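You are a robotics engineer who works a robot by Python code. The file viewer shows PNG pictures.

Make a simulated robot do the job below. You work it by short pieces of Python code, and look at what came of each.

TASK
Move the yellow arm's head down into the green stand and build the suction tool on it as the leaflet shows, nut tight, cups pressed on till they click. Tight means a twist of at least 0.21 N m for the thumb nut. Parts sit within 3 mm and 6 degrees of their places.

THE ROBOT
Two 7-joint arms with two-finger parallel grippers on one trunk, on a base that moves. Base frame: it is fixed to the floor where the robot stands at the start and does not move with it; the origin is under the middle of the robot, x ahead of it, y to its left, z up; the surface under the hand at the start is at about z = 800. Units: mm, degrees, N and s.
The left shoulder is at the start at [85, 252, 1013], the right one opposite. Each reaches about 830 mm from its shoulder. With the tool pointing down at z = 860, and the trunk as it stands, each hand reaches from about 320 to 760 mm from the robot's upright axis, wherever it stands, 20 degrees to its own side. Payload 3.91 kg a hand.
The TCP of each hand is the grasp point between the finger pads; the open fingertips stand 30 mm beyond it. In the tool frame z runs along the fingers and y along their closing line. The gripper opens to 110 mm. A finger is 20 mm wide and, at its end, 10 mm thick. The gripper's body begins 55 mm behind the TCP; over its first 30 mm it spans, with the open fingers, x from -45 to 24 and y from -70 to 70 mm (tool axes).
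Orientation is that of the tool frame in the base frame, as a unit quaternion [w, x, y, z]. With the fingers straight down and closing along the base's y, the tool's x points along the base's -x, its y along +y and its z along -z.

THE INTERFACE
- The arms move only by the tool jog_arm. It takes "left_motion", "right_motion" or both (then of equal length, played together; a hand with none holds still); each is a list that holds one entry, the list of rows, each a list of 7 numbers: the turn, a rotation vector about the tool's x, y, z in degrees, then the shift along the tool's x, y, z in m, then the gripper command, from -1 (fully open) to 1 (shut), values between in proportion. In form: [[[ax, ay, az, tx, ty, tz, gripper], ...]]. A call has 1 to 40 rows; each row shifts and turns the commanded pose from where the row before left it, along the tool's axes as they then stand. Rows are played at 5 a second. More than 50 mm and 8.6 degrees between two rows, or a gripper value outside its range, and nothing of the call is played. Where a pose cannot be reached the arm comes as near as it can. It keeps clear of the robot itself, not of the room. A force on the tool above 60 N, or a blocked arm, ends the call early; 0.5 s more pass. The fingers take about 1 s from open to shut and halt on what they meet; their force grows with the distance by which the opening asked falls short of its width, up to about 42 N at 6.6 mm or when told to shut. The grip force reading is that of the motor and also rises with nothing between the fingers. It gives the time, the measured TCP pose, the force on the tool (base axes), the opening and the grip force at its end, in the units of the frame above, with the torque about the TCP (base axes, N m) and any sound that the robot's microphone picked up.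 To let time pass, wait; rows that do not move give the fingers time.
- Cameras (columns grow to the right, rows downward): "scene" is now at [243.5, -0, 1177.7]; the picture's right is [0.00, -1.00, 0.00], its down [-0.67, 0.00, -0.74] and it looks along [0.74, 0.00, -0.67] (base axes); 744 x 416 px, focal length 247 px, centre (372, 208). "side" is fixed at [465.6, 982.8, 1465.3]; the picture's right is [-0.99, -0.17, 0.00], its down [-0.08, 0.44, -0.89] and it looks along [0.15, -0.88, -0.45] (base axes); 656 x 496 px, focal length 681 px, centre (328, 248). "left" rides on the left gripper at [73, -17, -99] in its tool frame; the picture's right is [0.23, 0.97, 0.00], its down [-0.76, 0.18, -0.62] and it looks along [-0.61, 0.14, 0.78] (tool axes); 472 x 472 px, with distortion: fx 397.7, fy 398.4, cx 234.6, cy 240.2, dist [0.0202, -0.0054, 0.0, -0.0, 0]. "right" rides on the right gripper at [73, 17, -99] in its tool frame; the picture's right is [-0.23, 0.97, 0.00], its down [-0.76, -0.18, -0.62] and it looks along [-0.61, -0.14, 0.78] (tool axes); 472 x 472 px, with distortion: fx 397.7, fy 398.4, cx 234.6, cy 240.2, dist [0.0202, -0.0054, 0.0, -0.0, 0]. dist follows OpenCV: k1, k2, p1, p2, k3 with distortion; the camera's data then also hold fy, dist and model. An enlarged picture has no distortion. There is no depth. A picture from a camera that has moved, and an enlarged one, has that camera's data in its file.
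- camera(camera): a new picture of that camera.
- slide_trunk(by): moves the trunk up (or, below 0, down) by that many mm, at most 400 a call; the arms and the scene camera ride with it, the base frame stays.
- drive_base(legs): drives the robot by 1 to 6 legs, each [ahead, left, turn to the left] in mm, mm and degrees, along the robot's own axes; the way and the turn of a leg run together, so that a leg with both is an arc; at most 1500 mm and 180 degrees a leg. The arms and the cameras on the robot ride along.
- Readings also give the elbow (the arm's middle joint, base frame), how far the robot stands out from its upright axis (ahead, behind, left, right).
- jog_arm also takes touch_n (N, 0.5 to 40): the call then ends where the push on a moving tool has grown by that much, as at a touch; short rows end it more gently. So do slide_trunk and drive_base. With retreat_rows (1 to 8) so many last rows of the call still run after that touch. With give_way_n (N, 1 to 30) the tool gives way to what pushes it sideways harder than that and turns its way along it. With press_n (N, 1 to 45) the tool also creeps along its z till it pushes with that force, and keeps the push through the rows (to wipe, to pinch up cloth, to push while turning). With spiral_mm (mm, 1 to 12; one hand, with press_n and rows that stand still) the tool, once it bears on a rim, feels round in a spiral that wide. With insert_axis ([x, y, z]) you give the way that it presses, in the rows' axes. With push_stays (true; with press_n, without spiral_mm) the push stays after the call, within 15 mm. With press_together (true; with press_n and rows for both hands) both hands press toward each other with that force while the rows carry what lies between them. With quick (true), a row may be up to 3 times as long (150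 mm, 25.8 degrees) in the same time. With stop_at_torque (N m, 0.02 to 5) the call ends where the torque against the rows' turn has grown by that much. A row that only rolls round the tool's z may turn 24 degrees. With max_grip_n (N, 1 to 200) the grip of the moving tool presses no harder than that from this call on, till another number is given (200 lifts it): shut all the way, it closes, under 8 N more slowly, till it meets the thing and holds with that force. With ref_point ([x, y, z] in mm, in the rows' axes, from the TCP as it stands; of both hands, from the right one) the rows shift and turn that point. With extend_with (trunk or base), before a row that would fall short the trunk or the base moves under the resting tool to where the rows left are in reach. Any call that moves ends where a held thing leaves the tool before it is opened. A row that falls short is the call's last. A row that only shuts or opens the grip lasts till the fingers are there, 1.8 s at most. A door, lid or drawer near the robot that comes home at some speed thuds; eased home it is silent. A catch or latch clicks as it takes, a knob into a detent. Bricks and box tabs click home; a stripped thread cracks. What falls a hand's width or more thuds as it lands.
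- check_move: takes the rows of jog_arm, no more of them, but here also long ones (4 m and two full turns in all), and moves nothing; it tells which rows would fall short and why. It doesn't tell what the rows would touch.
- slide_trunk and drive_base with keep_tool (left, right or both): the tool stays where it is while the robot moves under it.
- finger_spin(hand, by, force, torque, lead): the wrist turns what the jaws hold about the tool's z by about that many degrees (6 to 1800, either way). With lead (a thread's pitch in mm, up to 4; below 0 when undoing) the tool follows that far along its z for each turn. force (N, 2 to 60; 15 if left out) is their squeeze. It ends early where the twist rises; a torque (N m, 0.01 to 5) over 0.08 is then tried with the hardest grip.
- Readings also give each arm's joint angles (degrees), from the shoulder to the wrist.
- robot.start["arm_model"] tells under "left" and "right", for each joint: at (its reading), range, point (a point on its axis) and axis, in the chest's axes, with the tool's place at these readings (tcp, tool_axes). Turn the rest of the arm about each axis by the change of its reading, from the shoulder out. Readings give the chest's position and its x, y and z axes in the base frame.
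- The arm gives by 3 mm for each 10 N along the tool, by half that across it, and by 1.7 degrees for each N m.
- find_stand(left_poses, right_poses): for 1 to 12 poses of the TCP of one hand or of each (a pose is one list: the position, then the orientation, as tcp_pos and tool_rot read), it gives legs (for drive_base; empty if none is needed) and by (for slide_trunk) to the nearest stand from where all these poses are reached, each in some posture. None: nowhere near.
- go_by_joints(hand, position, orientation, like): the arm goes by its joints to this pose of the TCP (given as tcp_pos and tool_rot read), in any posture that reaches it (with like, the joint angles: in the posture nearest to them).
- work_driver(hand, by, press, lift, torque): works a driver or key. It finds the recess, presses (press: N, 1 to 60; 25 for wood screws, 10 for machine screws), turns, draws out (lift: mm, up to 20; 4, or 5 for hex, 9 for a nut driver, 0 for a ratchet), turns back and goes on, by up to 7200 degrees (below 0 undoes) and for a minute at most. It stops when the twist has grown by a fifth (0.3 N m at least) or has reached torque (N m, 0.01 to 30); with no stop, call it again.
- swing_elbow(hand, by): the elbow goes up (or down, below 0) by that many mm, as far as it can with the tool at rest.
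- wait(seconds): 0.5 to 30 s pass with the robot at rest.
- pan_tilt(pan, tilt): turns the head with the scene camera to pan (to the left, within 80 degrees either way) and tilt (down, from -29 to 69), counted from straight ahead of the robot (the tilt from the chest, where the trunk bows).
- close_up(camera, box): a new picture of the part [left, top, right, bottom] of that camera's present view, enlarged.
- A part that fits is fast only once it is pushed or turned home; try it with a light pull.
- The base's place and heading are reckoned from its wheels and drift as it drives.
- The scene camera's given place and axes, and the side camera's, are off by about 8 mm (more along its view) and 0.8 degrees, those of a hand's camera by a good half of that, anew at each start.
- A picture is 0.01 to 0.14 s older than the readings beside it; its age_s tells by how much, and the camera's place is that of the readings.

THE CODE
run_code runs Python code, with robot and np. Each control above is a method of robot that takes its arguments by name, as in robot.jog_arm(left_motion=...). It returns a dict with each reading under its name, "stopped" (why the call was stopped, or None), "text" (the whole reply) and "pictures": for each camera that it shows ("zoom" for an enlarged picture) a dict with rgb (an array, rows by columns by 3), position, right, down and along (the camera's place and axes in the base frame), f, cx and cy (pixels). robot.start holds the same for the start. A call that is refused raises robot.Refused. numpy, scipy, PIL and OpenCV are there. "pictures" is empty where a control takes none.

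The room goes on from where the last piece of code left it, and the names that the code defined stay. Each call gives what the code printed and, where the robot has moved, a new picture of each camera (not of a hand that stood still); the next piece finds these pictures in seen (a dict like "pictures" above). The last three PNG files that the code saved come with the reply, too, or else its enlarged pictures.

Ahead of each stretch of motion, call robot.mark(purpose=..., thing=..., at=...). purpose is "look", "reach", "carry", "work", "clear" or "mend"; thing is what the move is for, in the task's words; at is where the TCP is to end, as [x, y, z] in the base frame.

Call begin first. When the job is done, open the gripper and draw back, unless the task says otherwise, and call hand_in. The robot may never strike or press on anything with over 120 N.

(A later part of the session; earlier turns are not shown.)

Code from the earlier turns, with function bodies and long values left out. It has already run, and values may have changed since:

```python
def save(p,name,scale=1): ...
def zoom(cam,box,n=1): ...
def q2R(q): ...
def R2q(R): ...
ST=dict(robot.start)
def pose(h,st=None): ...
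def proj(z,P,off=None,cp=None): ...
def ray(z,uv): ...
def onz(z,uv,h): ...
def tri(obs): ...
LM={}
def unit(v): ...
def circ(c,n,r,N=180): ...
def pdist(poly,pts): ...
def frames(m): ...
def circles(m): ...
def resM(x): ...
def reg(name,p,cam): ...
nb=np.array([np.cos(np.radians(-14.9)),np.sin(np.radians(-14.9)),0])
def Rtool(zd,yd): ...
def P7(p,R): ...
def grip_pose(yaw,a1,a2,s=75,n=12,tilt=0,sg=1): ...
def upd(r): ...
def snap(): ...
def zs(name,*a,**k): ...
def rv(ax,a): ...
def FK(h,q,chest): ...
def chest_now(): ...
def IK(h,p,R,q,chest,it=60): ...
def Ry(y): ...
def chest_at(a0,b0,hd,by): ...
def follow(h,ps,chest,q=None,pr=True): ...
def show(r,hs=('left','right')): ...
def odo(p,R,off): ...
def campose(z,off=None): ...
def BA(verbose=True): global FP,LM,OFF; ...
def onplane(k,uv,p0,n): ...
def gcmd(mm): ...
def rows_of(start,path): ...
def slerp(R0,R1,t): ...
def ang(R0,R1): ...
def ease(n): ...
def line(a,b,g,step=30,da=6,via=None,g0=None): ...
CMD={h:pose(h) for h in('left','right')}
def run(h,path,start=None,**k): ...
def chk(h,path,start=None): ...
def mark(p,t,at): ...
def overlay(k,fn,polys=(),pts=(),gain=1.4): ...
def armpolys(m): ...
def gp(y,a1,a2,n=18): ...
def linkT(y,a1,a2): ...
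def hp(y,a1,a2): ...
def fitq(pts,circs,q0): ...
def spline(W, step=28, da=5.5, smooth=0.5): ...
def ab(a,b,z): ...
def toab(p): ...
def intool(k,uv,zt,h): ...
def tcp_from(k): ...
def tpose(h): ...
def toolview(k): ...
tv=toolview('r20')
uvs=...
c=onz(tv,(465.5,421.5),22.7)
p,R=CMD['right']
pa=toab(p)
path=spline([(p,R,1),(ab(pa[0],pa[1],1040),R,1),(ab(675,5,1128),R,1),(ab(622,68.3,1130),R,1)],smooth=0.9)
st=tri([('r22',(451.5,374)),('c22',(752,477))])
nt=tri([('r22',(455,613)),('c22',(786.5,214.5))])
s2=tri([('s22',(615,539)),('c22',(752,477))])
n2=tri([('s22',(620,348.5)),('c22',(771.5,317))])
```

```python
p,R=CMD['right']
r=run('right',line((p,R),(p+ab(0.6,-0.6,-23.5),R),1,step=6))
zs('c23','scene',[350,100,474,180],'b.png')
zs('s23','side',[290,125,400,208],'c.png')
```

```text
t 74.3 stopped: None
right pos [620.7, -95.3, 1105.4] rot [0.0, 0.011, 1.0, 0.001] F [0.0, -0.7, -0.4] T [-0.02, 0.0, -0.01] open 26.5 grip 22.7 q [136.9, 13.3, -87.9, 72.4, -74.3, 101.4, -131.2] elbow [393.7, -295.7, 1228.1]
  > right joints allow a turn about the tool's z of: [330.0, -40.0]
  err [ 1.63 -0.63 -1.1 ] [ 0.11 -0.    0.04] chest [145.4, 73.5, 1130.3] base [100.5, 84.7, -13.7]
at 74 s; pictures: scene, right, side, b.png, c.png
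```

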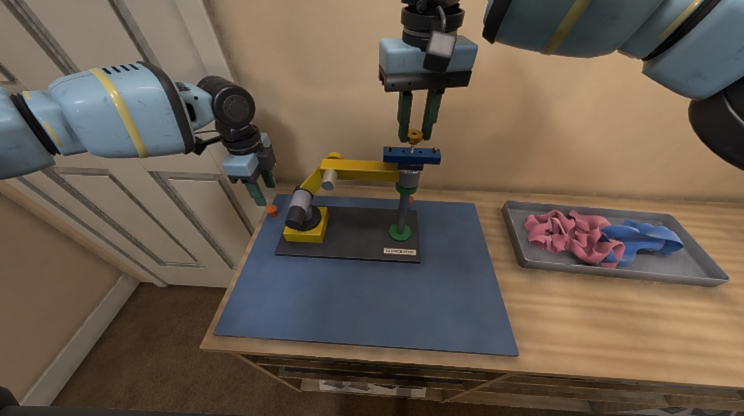

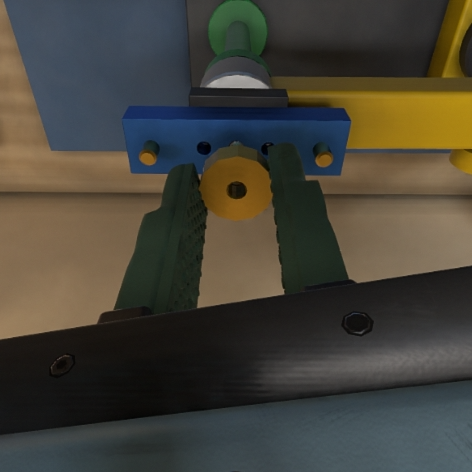

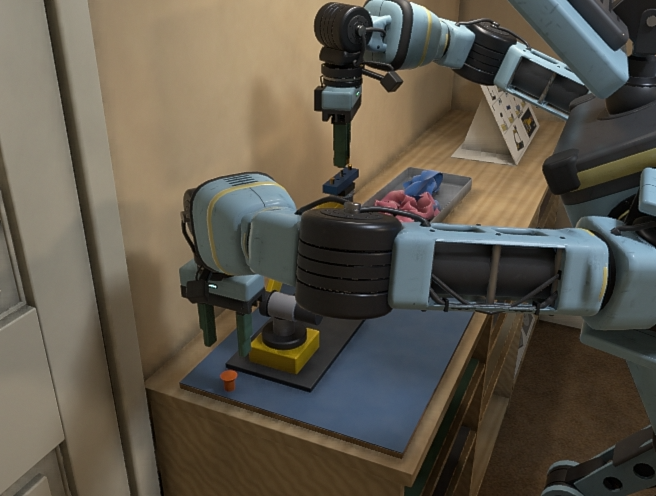

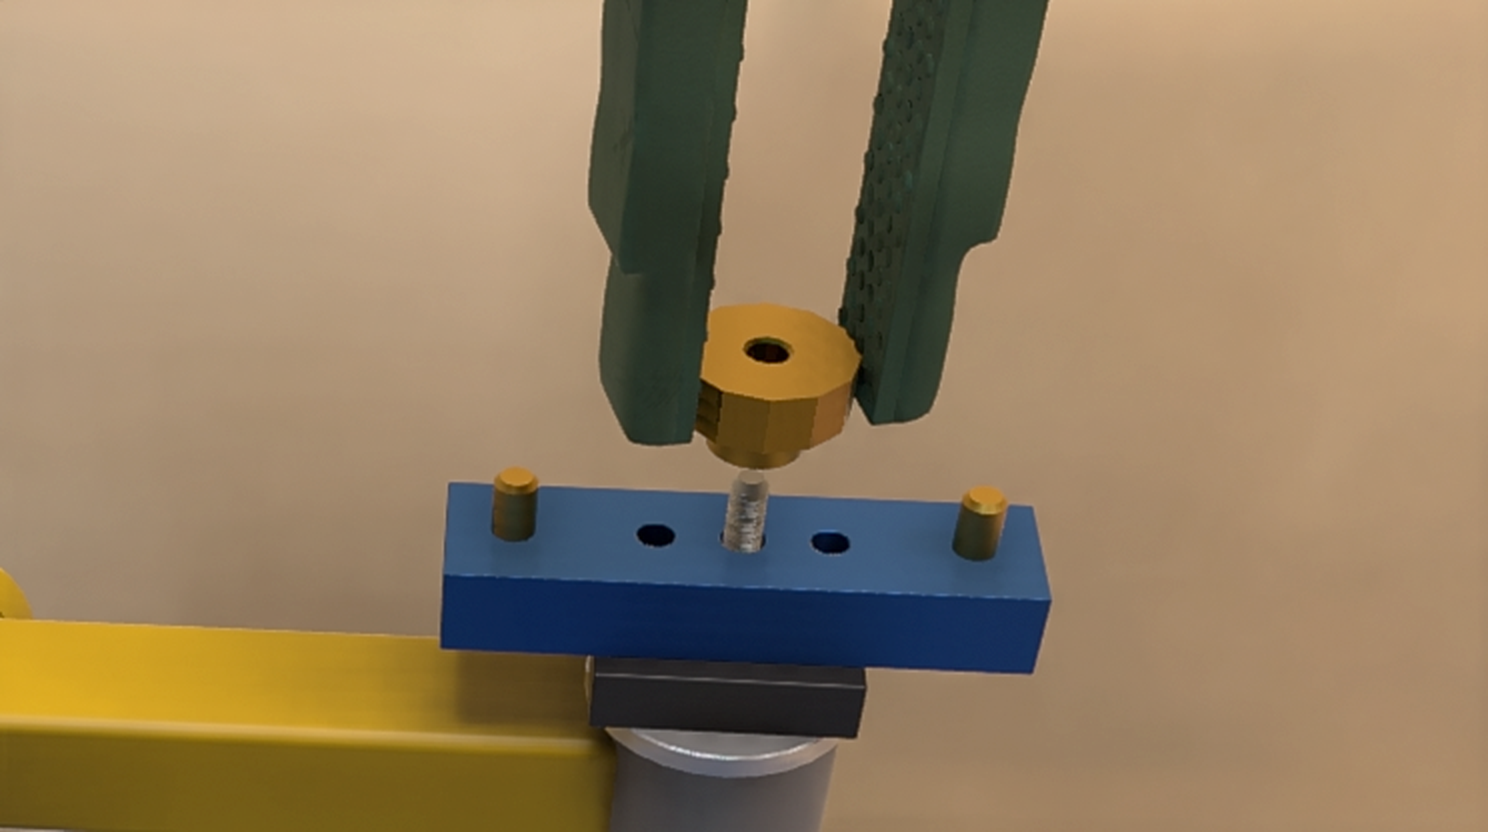

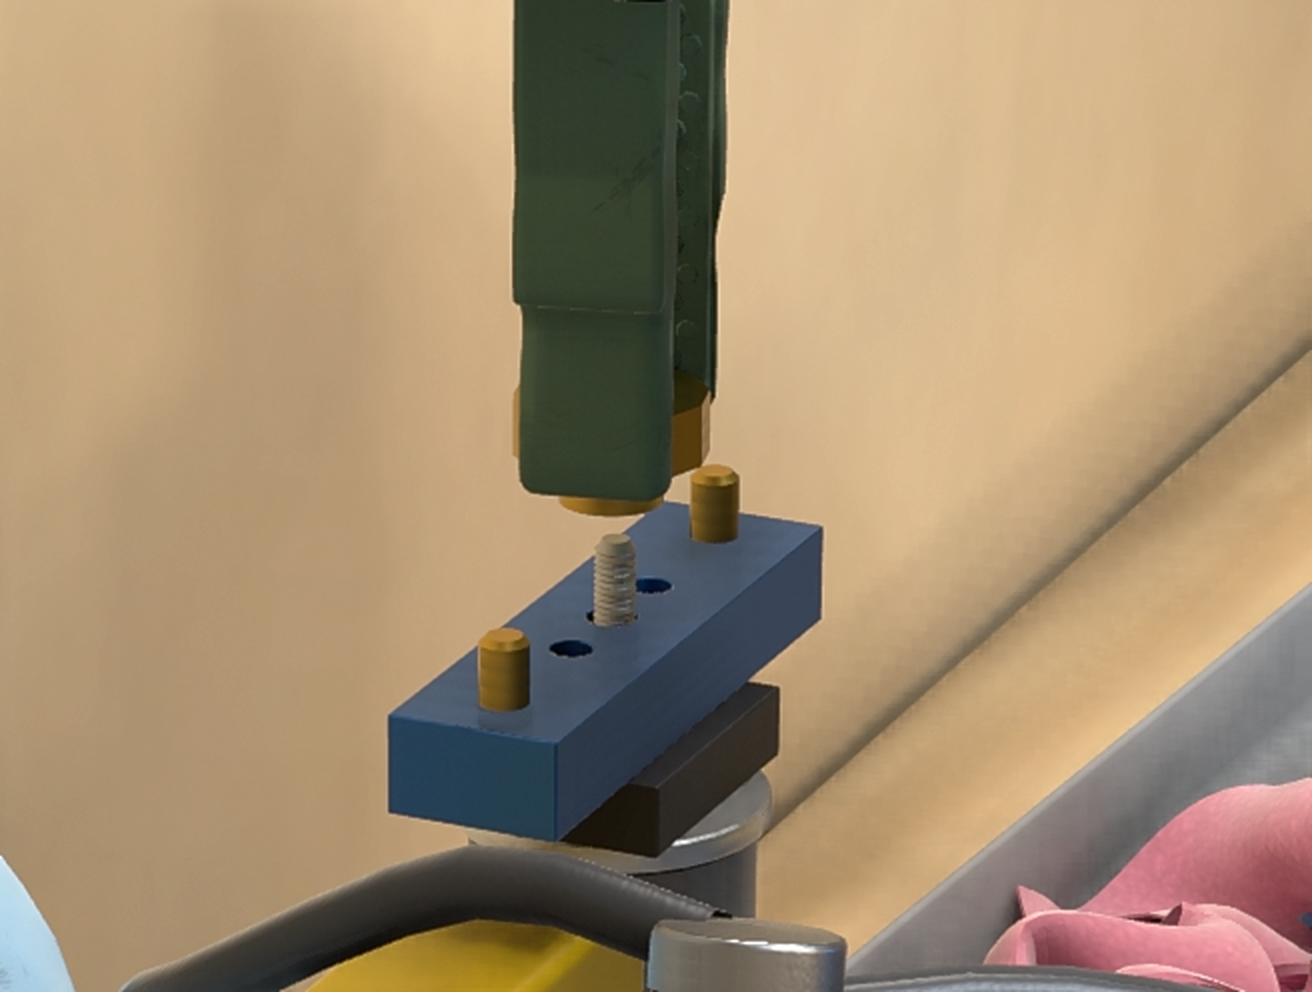

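```python
p,R=CMD['right']
r=run('right',[(p+ab(-0.4,-0.2,-dz),R,1) for dz in(2,4,5.5,7,8,9,10,11)],touch_n=4)
print(tpose('right')[0])
zs('c24','scene',[350,100,474,180],'b.png')
zs('s24','side',[290,125,400,208],'c.png')
```

```text
t 76.2 stopped: None
right pos [621.9, -94.4, 1094.7] rot [0.0, 0.011, 1.0, 0.001] F [0.8, 0.2, -0.8] T [-0.03, 0.0, -0.01] open 26.5 grip 23.2 q [135.9, 13.7, -88.2, 73.7, -75.0, 100.4, -130.7] elbow [397.1, -301.2, 1221.7]
  > right joints allow a turn about the tool's z of: [330.0, -40.0]
  err [ 3.26  0.36 -0.8 ] [ 0.11 -0.    0.04] chest [145.4, 73.6, 1130.3] base [100.4, 84.7, -13.7]
[ 619.1   -94.11 1093.76]
at 76 s; pictures: scene, right, side, b.png, c.png
```

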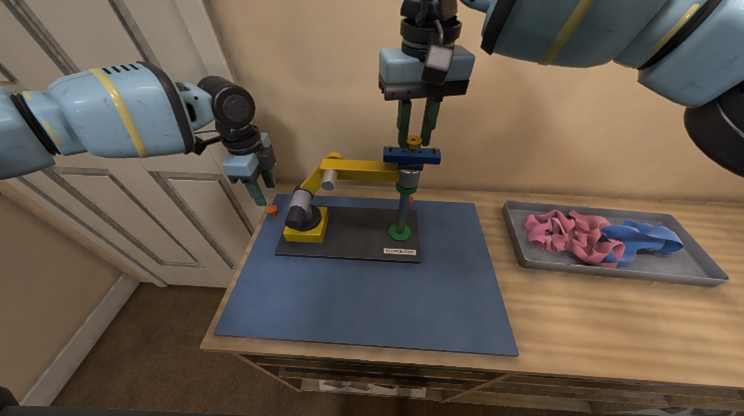

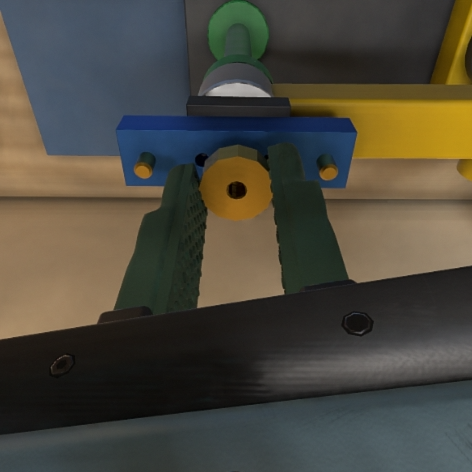

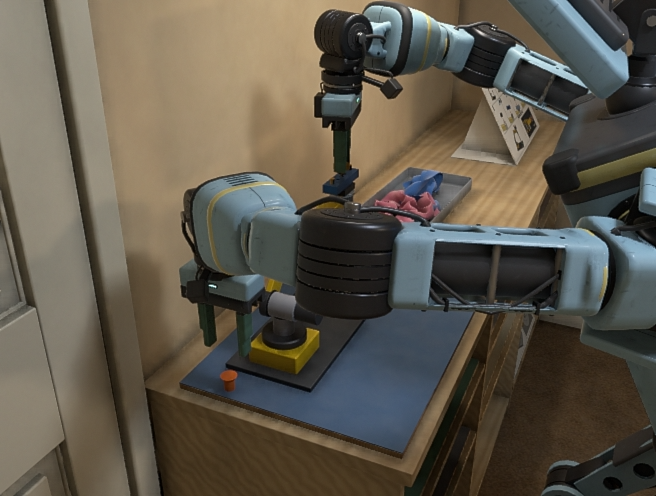

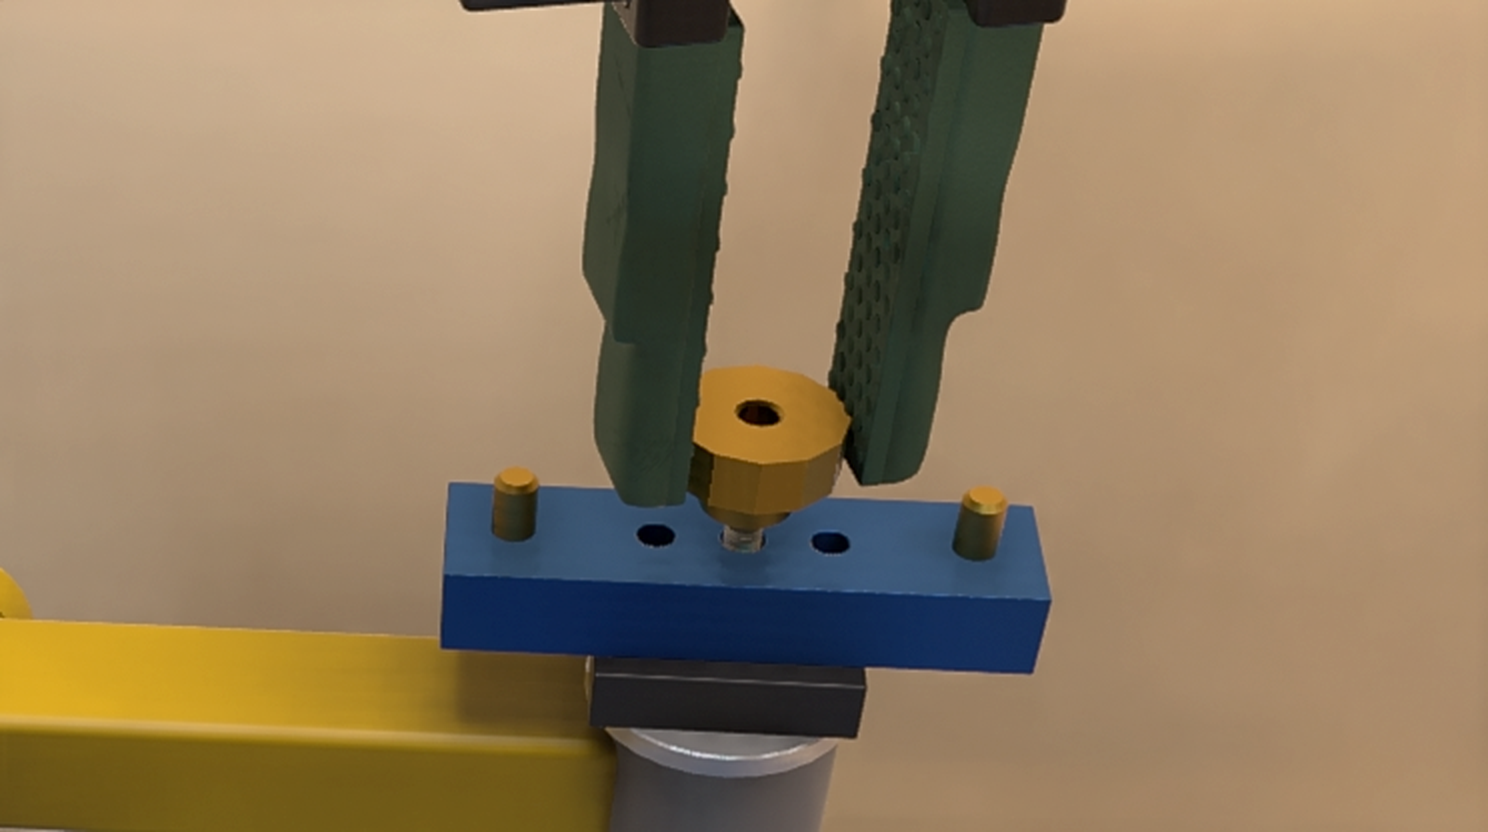

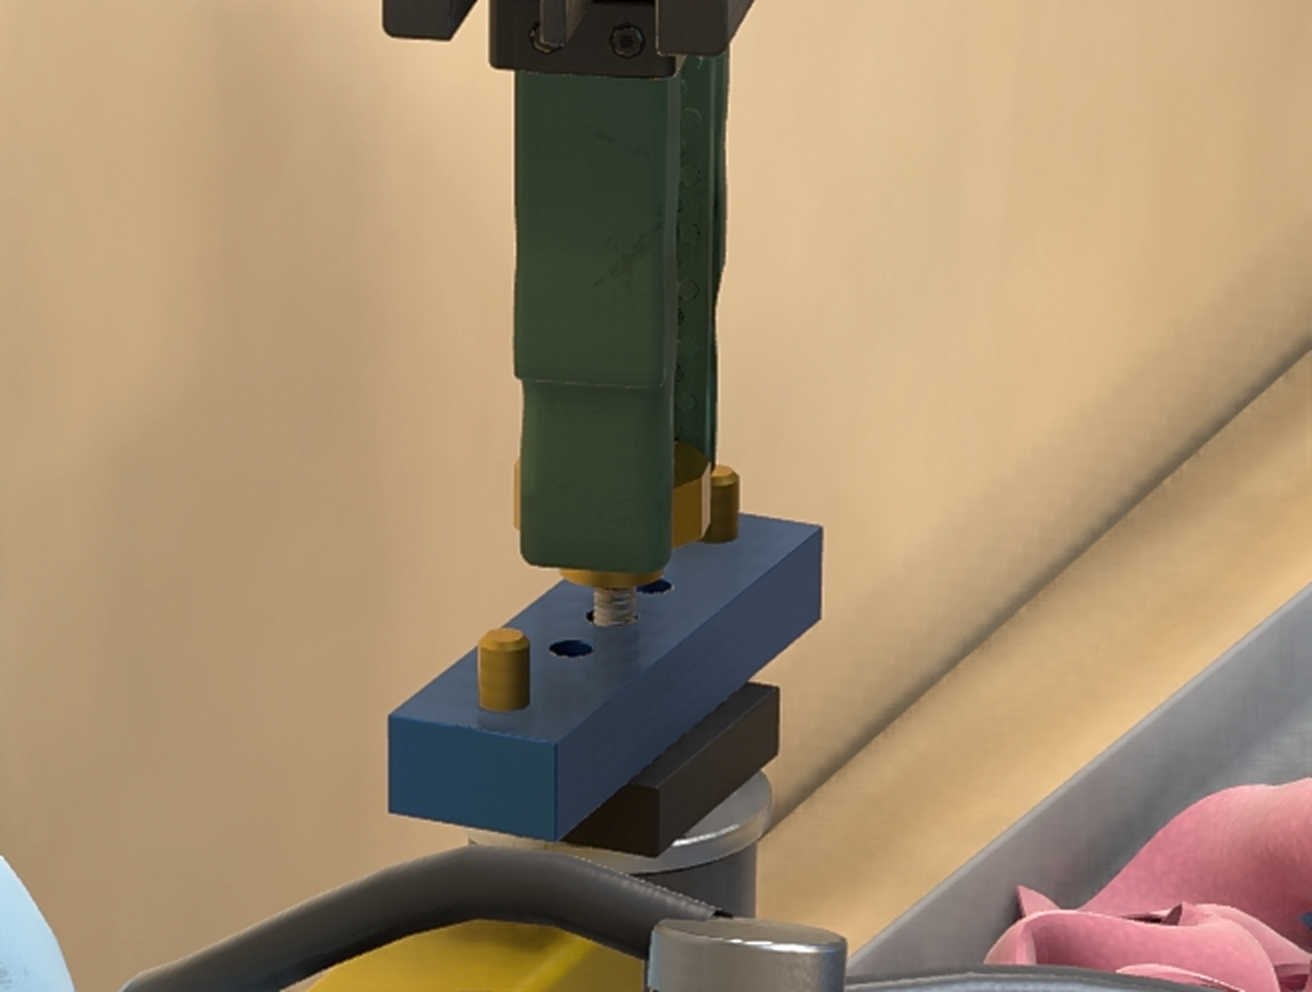

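```python
mark('work','thumb nut',np.r_[LM['STUD1'][:2],1088])
r=robot.jog_arm(right_motion=[[[0,0,0,0,0,0,1]]*3],press_n=4); show(r,('right',)); print(tpose('right')[0])
zs('s25','side',[290,125,400,208],'a.png')
r=robot.jog_arm(right_motion=[[[0,0,15,0,0,0,1]]*20],press_n=4,stop_at_torque=0.18); show(r,('right',)); print(tpose('right')[0])
zs('c26','scene',[350,100,474,180],'b.png')
zs('s26','side',[290,125,400,208],'c.png')
```

```text
t 77.0 stopped: None
right pos [620.7, -93.7, 1090.3] rot [0.0, 0.011, 1.0, 0.0] F [1.3, 0.4, 5.0] T [-0.03, 0.06, 0.01] open 26.5 grip 22.7 q [135.6, 13.8, -88.3, 74.0, -75.2, 100.1, -130.6] elbow [397.1, -299.7, 1219.3]
  > left_mean force: [-0.25, 0.01, -0.05]
  > right_mean force: [0.08, -0.16, 0.65]
  > right joints allow a turn about the tool's z of: [330.0, -40.0]
[ 620.2   -92.71 1091.3 ]
t 81.5 stopped: None
right pos [619.1, -94.8, 1091.0] rot [-0.001, -0.488, 0.873, -0.003] F [0.0, -1.8, 3.7] T [-0.01, -0.03, 0.07] open 26.5 grip 22.3 q [150.7, 11.2, -112.9, 74.4, -55.3, 85.4, 163.0] elbow [372.6, -280.1, 1287.4]
  > right joints allow a turn about the tool's z of: [30.0, -340.0]
[ 619.4   -94.96 1090.53]
at 81 s; pictures: scene, right, side, a.png, b.png, c.png
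```

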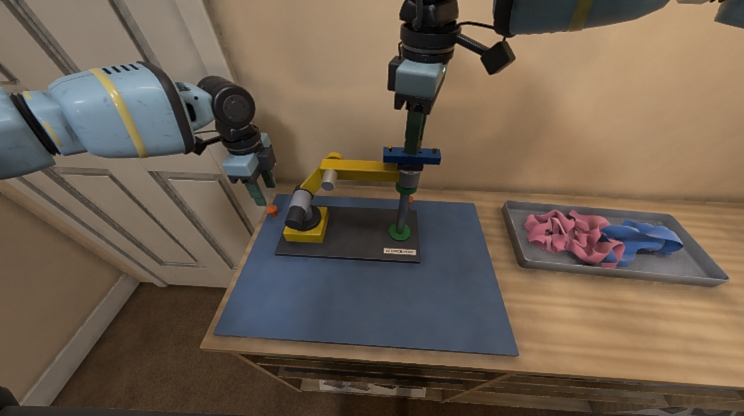

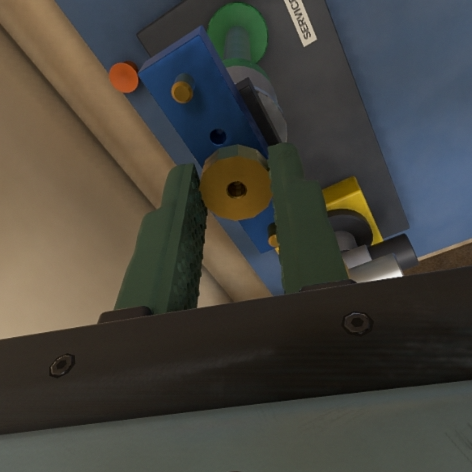

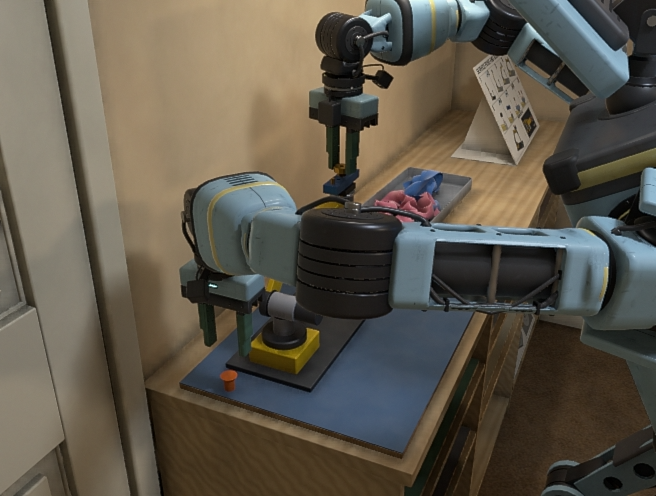

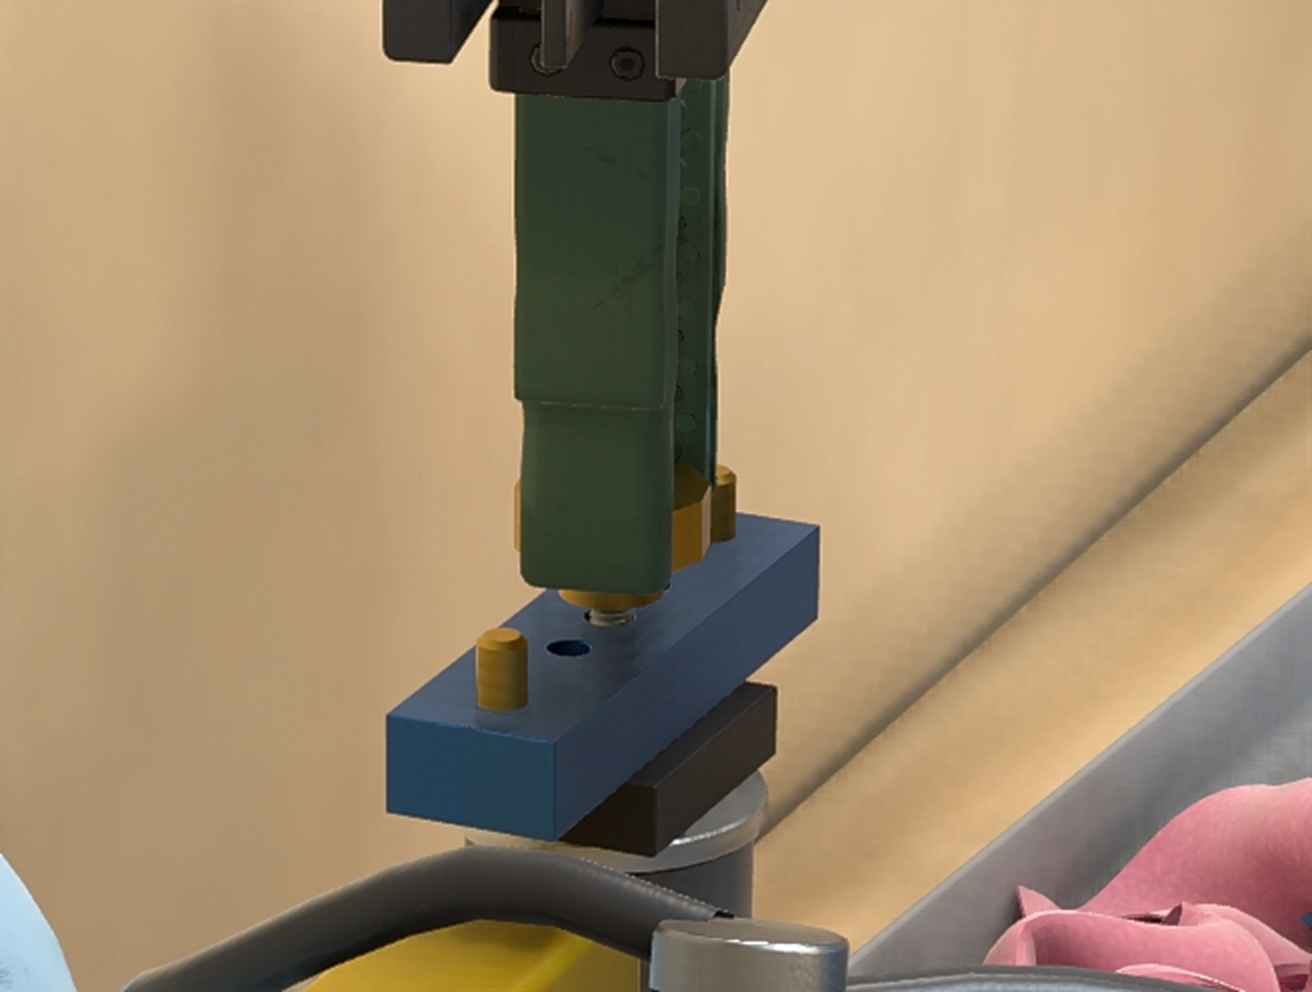

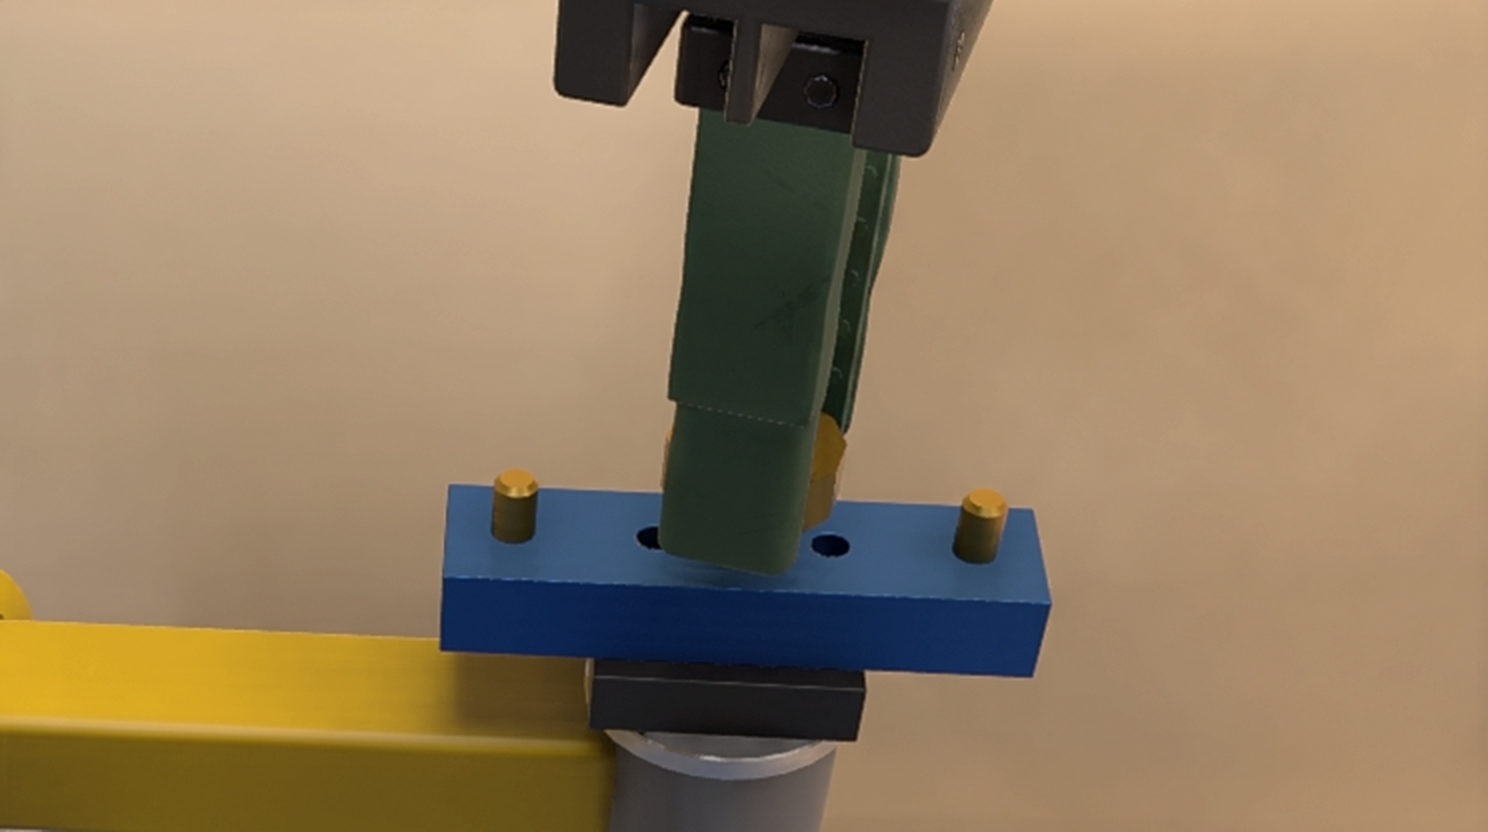

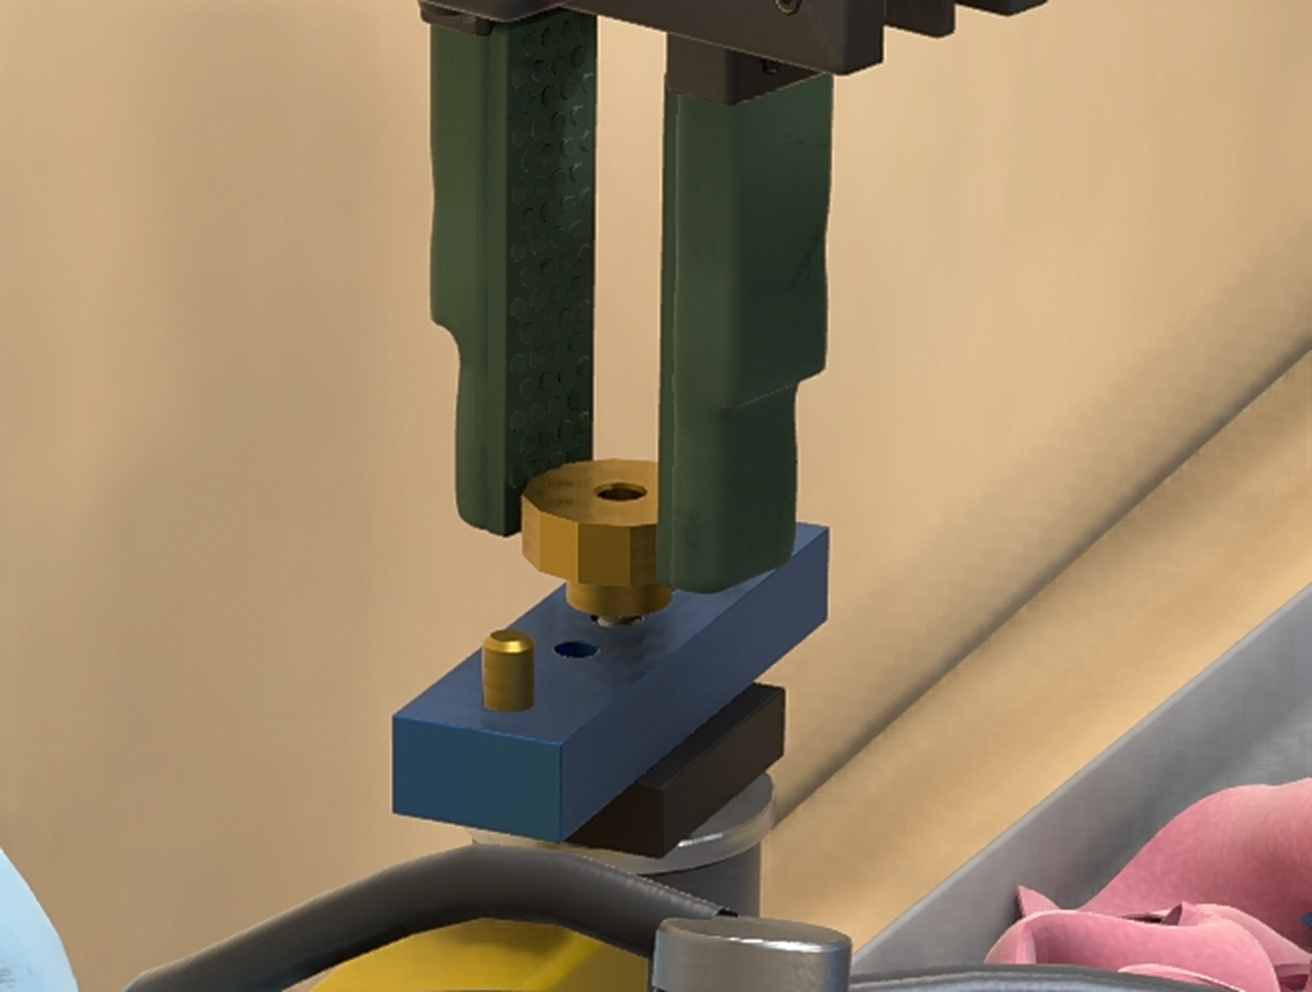

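```python
r=robot.finger_spin(hand='right',by=1500,force=20,torque=0.31,lead=1.0); show(r,('right',)); print(tpose('right')[0])
zs('c27','scene',[350,100,474,180],'b.png')
zs('s27','side',[290,125,400,208],'c.png')
```

```text
t 145.1 stopped: the twist at the wrist rose to the torque asked for
right pos [619.8, -94.8, 1088.3] rot [-0.006, 0.666, 0.746, 0.007] F [-0.1, -0.3, 0.1] T [0.03, 0.01, -0.01] open 41.2 grip 0.2 q [131.8, 14.2, -82.9, 74.7, -79.1, 102.5, -47.3] elbow [401.8, -302.5, 1201.6]
  > left_mean force: [-0.34, -0.28, -0.09]
  > right_mean force: [0.03, 0.07, -0.17]
  > fingers rolled: 1156.0
  > strokes: 10
[ 619.04  -94.24 1087.13]
at 145 s; pictures: scene, right, side, b.png, c.png
```

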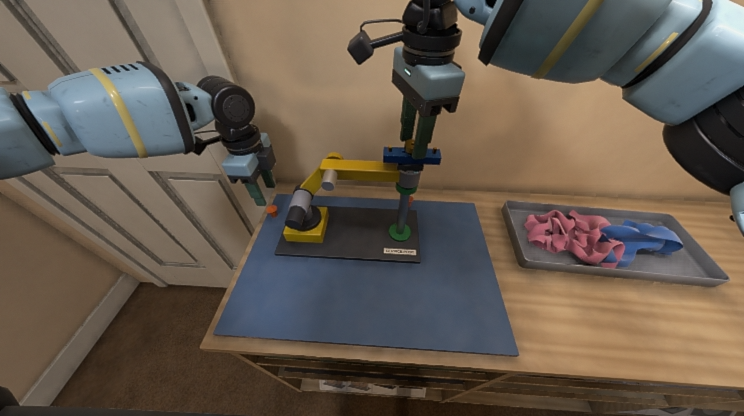

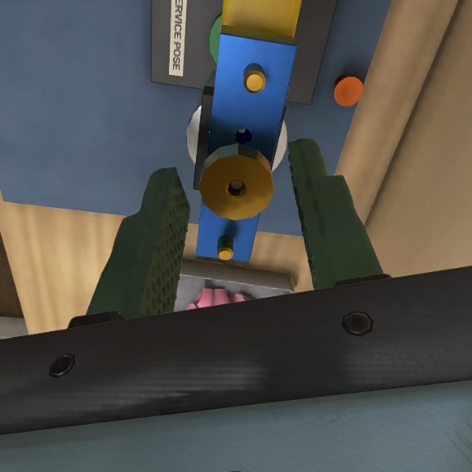

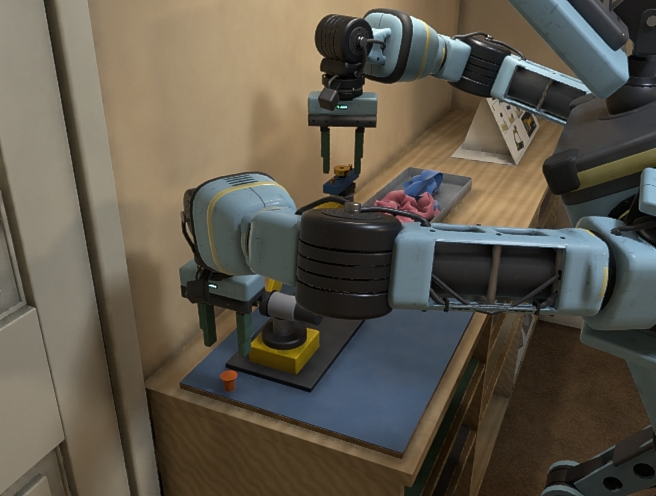

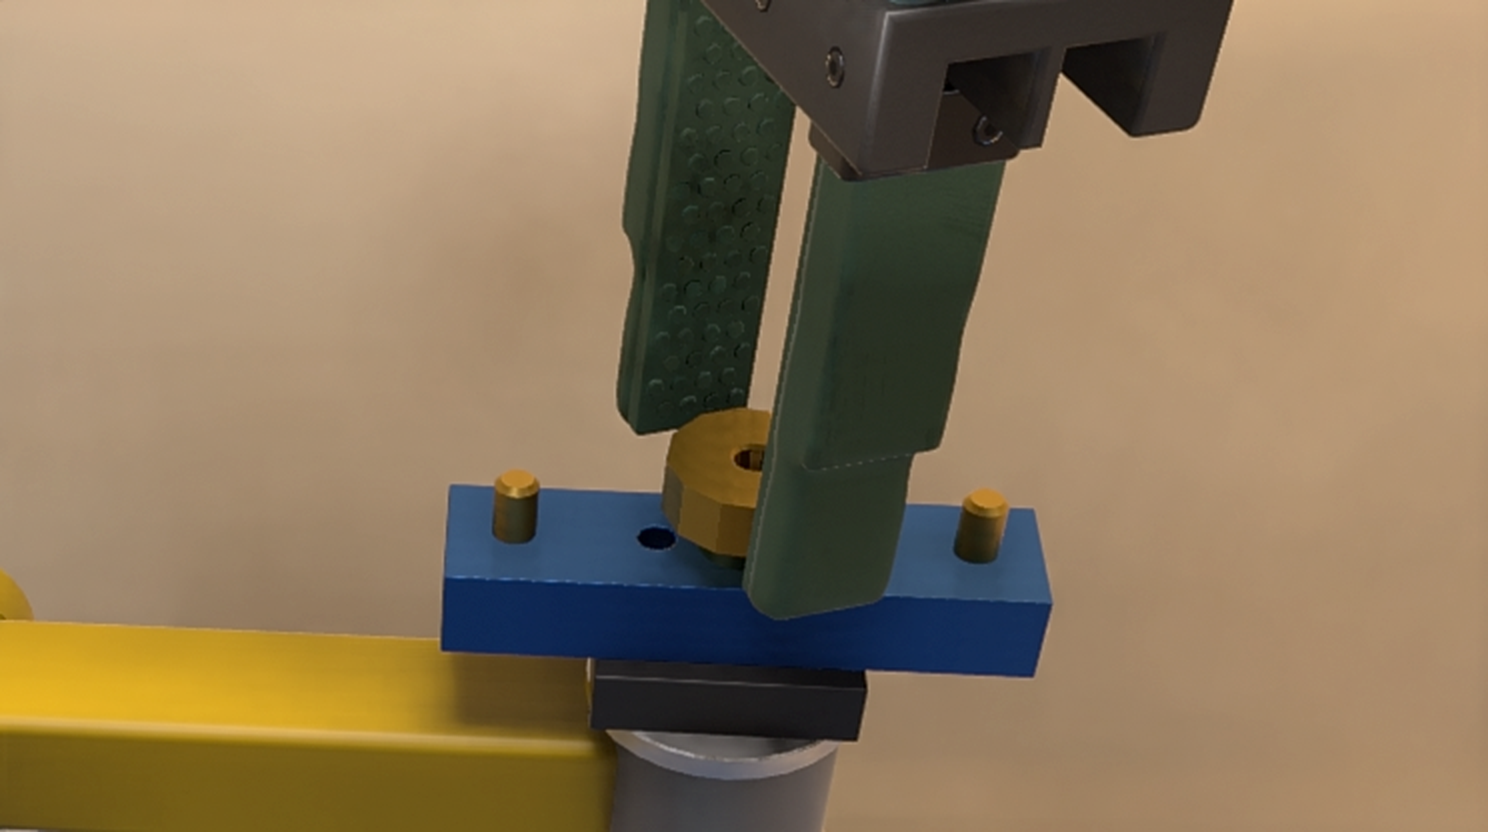

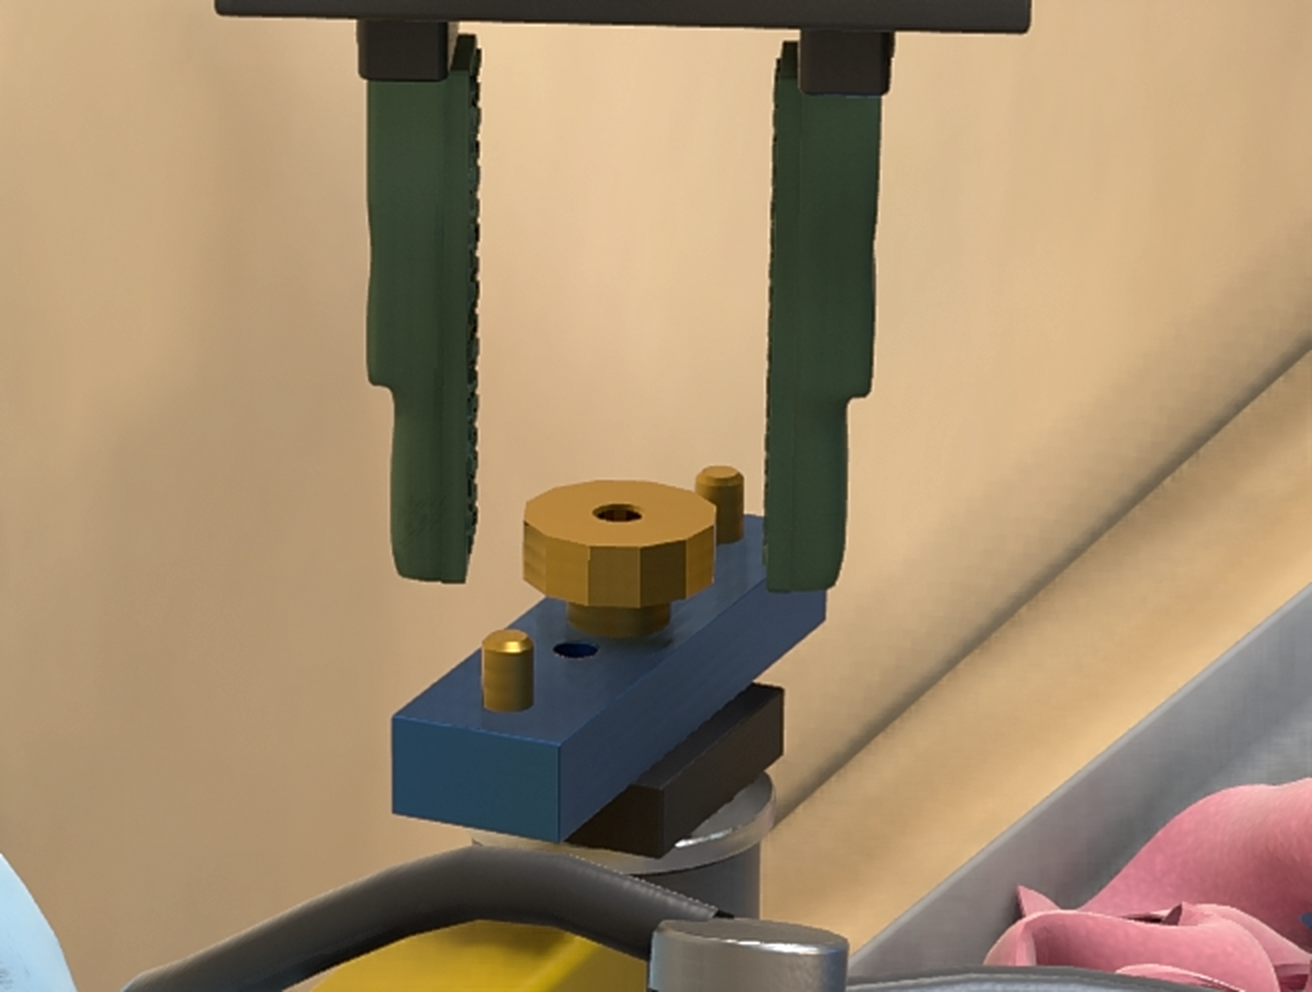

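```python
zs('l28','left',[190,65,300,175],'a.png',gain=1.3)
p,R=pose('right'); yw=np.degrees(np.arctan2(-R[1,0],-R[0,0])); print(yw)
CMD['right']=(np.array([618.8,-94.7,1089.0]),Ry(yw))
RT=rv(nb,20)@Ry(-105); print(toab(RT[:,2]))
go=gcmd(41); p,R=CMD['right']
gR=LM['CUPR']-22*RT[:,2]; preR=gR-45*RT[:,2]; print(toab(gR),toab(preR))
pathR=spline([(p,R,go),(p+[0,0,26],R,go),(ab(690,5,1108),slerp(R,RT,.5),go),(ab(718,-12,1020),RT,go),(gR-85*RT[:,2],RT,go),(preR,RT,go)],step=22,da=5,smooth=0.5)
chk('right',pathR+[(gR,RT,1),(gR+[0,0,30],RT,1),(ab(715,0,1050),RT,1),(ab(622,24,1125),RT,1),(ab(622,24,1090),RT,1)])
q=np.array(ST['right_joint angles'])
obst=[ab(635,21,1048),ab(609,21,1048),ab(622,32,1058),ab(645,69,1020),ab(622,46,1000)]
for x in pathR[3:]+[(gR,RT,1)]:
    q,e1,e2,pts=IK('right',x[0],x[1],q,chest_now(),it=30); w,e=pts[5],pts[4]; d=unit(e-w)
    cl=min(np.linalg.norm((o-w)-d*np.clip((o-w)@d,0,200)) for o in obst)
    print(toab(x[0]).round(0),'wrist',toab(w).round(0),'forearm axis clearance',round(cl),q.round(0))
```

```text
-83.51321033357272
[ 0.    0.34 -0.94]
[722.19  37.38 855.31] [722.19  21.98 897.59]
every row is in reach
[ 651.   41. 1112.] wrist [ 654.   26. 1302.] forearm axis clearance 235 [136.  16. -87.  67. -74. 101. -51.]
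[ 669.   24. 1110.] wrist [ 672.    2. 1299.] forearm axis clearance 240 [136.  17. -89.  64. -72.  98. -54.]
[ 686.    9. 1106.] wrist [ 690.  -23. 1293.] forearm axis clearance 243 [136.  18. -91.  60. -70.  96. -55.]
[ 697.    1. 1086.] wrist [ 700.  -41. 1271.] forearm axis clearance 233 [134.  20. -92.  60. -69.  93. -55.]
[ 705.   -4. 1060.] wrist [ 708.  -55. 1243.] forearm axis clearance 219 [131.  22. -92.  61. -69.  89. -53.]
[ 713.   -9. 1034.] wrist [ 714.  -69. 1214.] forearm axis clearance 204 [128.  23. -92.  61. -69.  85. -52.]
[ 718.   -9. 1008.] wrist [ 718.  -74. 1187.] forearm axis clearance 187 [126.  24. -92.  61. -69.  82. -52.]
[720.  -3. 983.] wrist [ 720.  -68. 1162.] forearm axis clearance 167 [123.  23. -92.  61. -70.  80. -52.]
[721.   2. 960.] wrist [ 721.  -63. 1139.] forearm axis clearance 150 [121.  23. -92.  61. -72.  78. -52.]
[722.   8. 939.] wrist [ 722.  -57. 1118.] forearm axis clearance 136 [119.  22. -92.  60. -73.  76. -52.]
[722.  13. 922.] wrist [ 722.  -52. 1100.] forearm axis clearance 124 [117.  21. -92.  60. -74.  75. -52.]
[722.  18. 908.] wrist [ 722.  -47. 1086.] forearm axis clearance 115 [116.  20. -92.  59. -75.  74. -52.]
[722.  22. 898.] wrist [ 722.  -43. 1076.] forearm axis clearance 109 [114.  20. -91.  59. -76.  73. -52.]
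[722.  37. 855.] wrist [ 722.  -28. 1034.] forearm axis clearance 94 [110.  17. -92.  55. -78.  70. -53.]
at 145 s; pictures: scene, side, a.png
```

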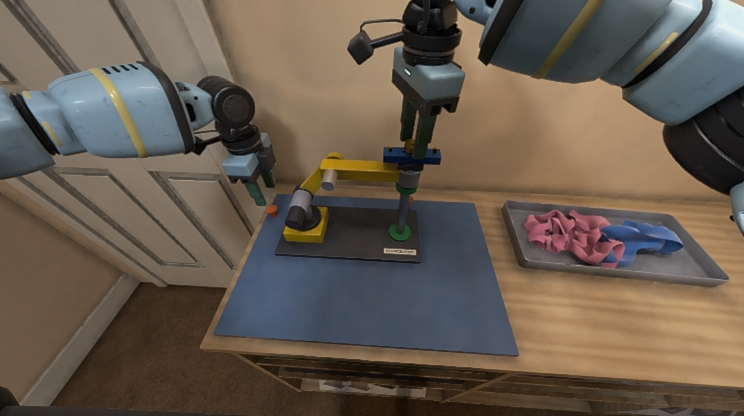

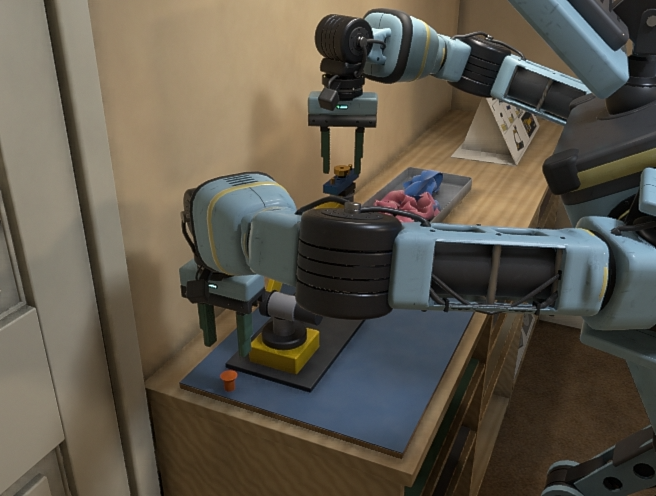

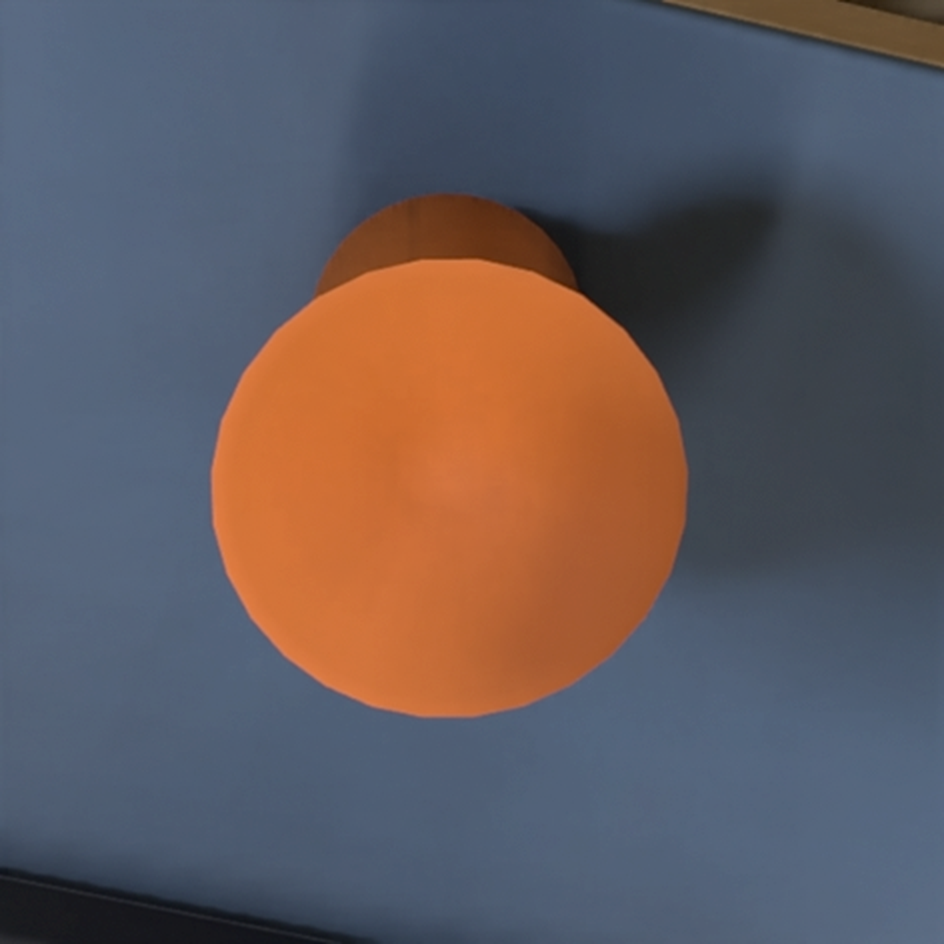

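```python
mark('reach','right suction cup',gR)
r=run('right',pathR); print(tpose('right')[0]-CMD['right'][0])
zs('r29','right',[140,60,340,260],'a.png',gain=1.4)
zs('c29','scene',[350,100,530,240],'b.png')
```

```text
t 148.8 stopped: None
right pos [706.2, -160.0, 896.2] rot [-0.112, 0.781, 0.597, 0.143] F [0.2, -0.4, 0.5] T [0.0, -0.03, 0.02] open 41.2 grip 0.0 q [111.5, 18.8, -85.3, 57.8, -80.3, 75.7, -51.9] elbow [396.1, -330.4, 1082.4]
  > right joints allow a turn about the tool's z of: [230.0, -120.0]
  err [ 2.64  4.45 -1.39] [ 0.96 -0.04 -0.17] chest [145.4, 73.6, 1129.9] base [100.5, 84.7, -13.7]
[ 1.39  5.96 -1.6 ]
at 149 s; pictures: scene, right, side, a.png, b.png
```

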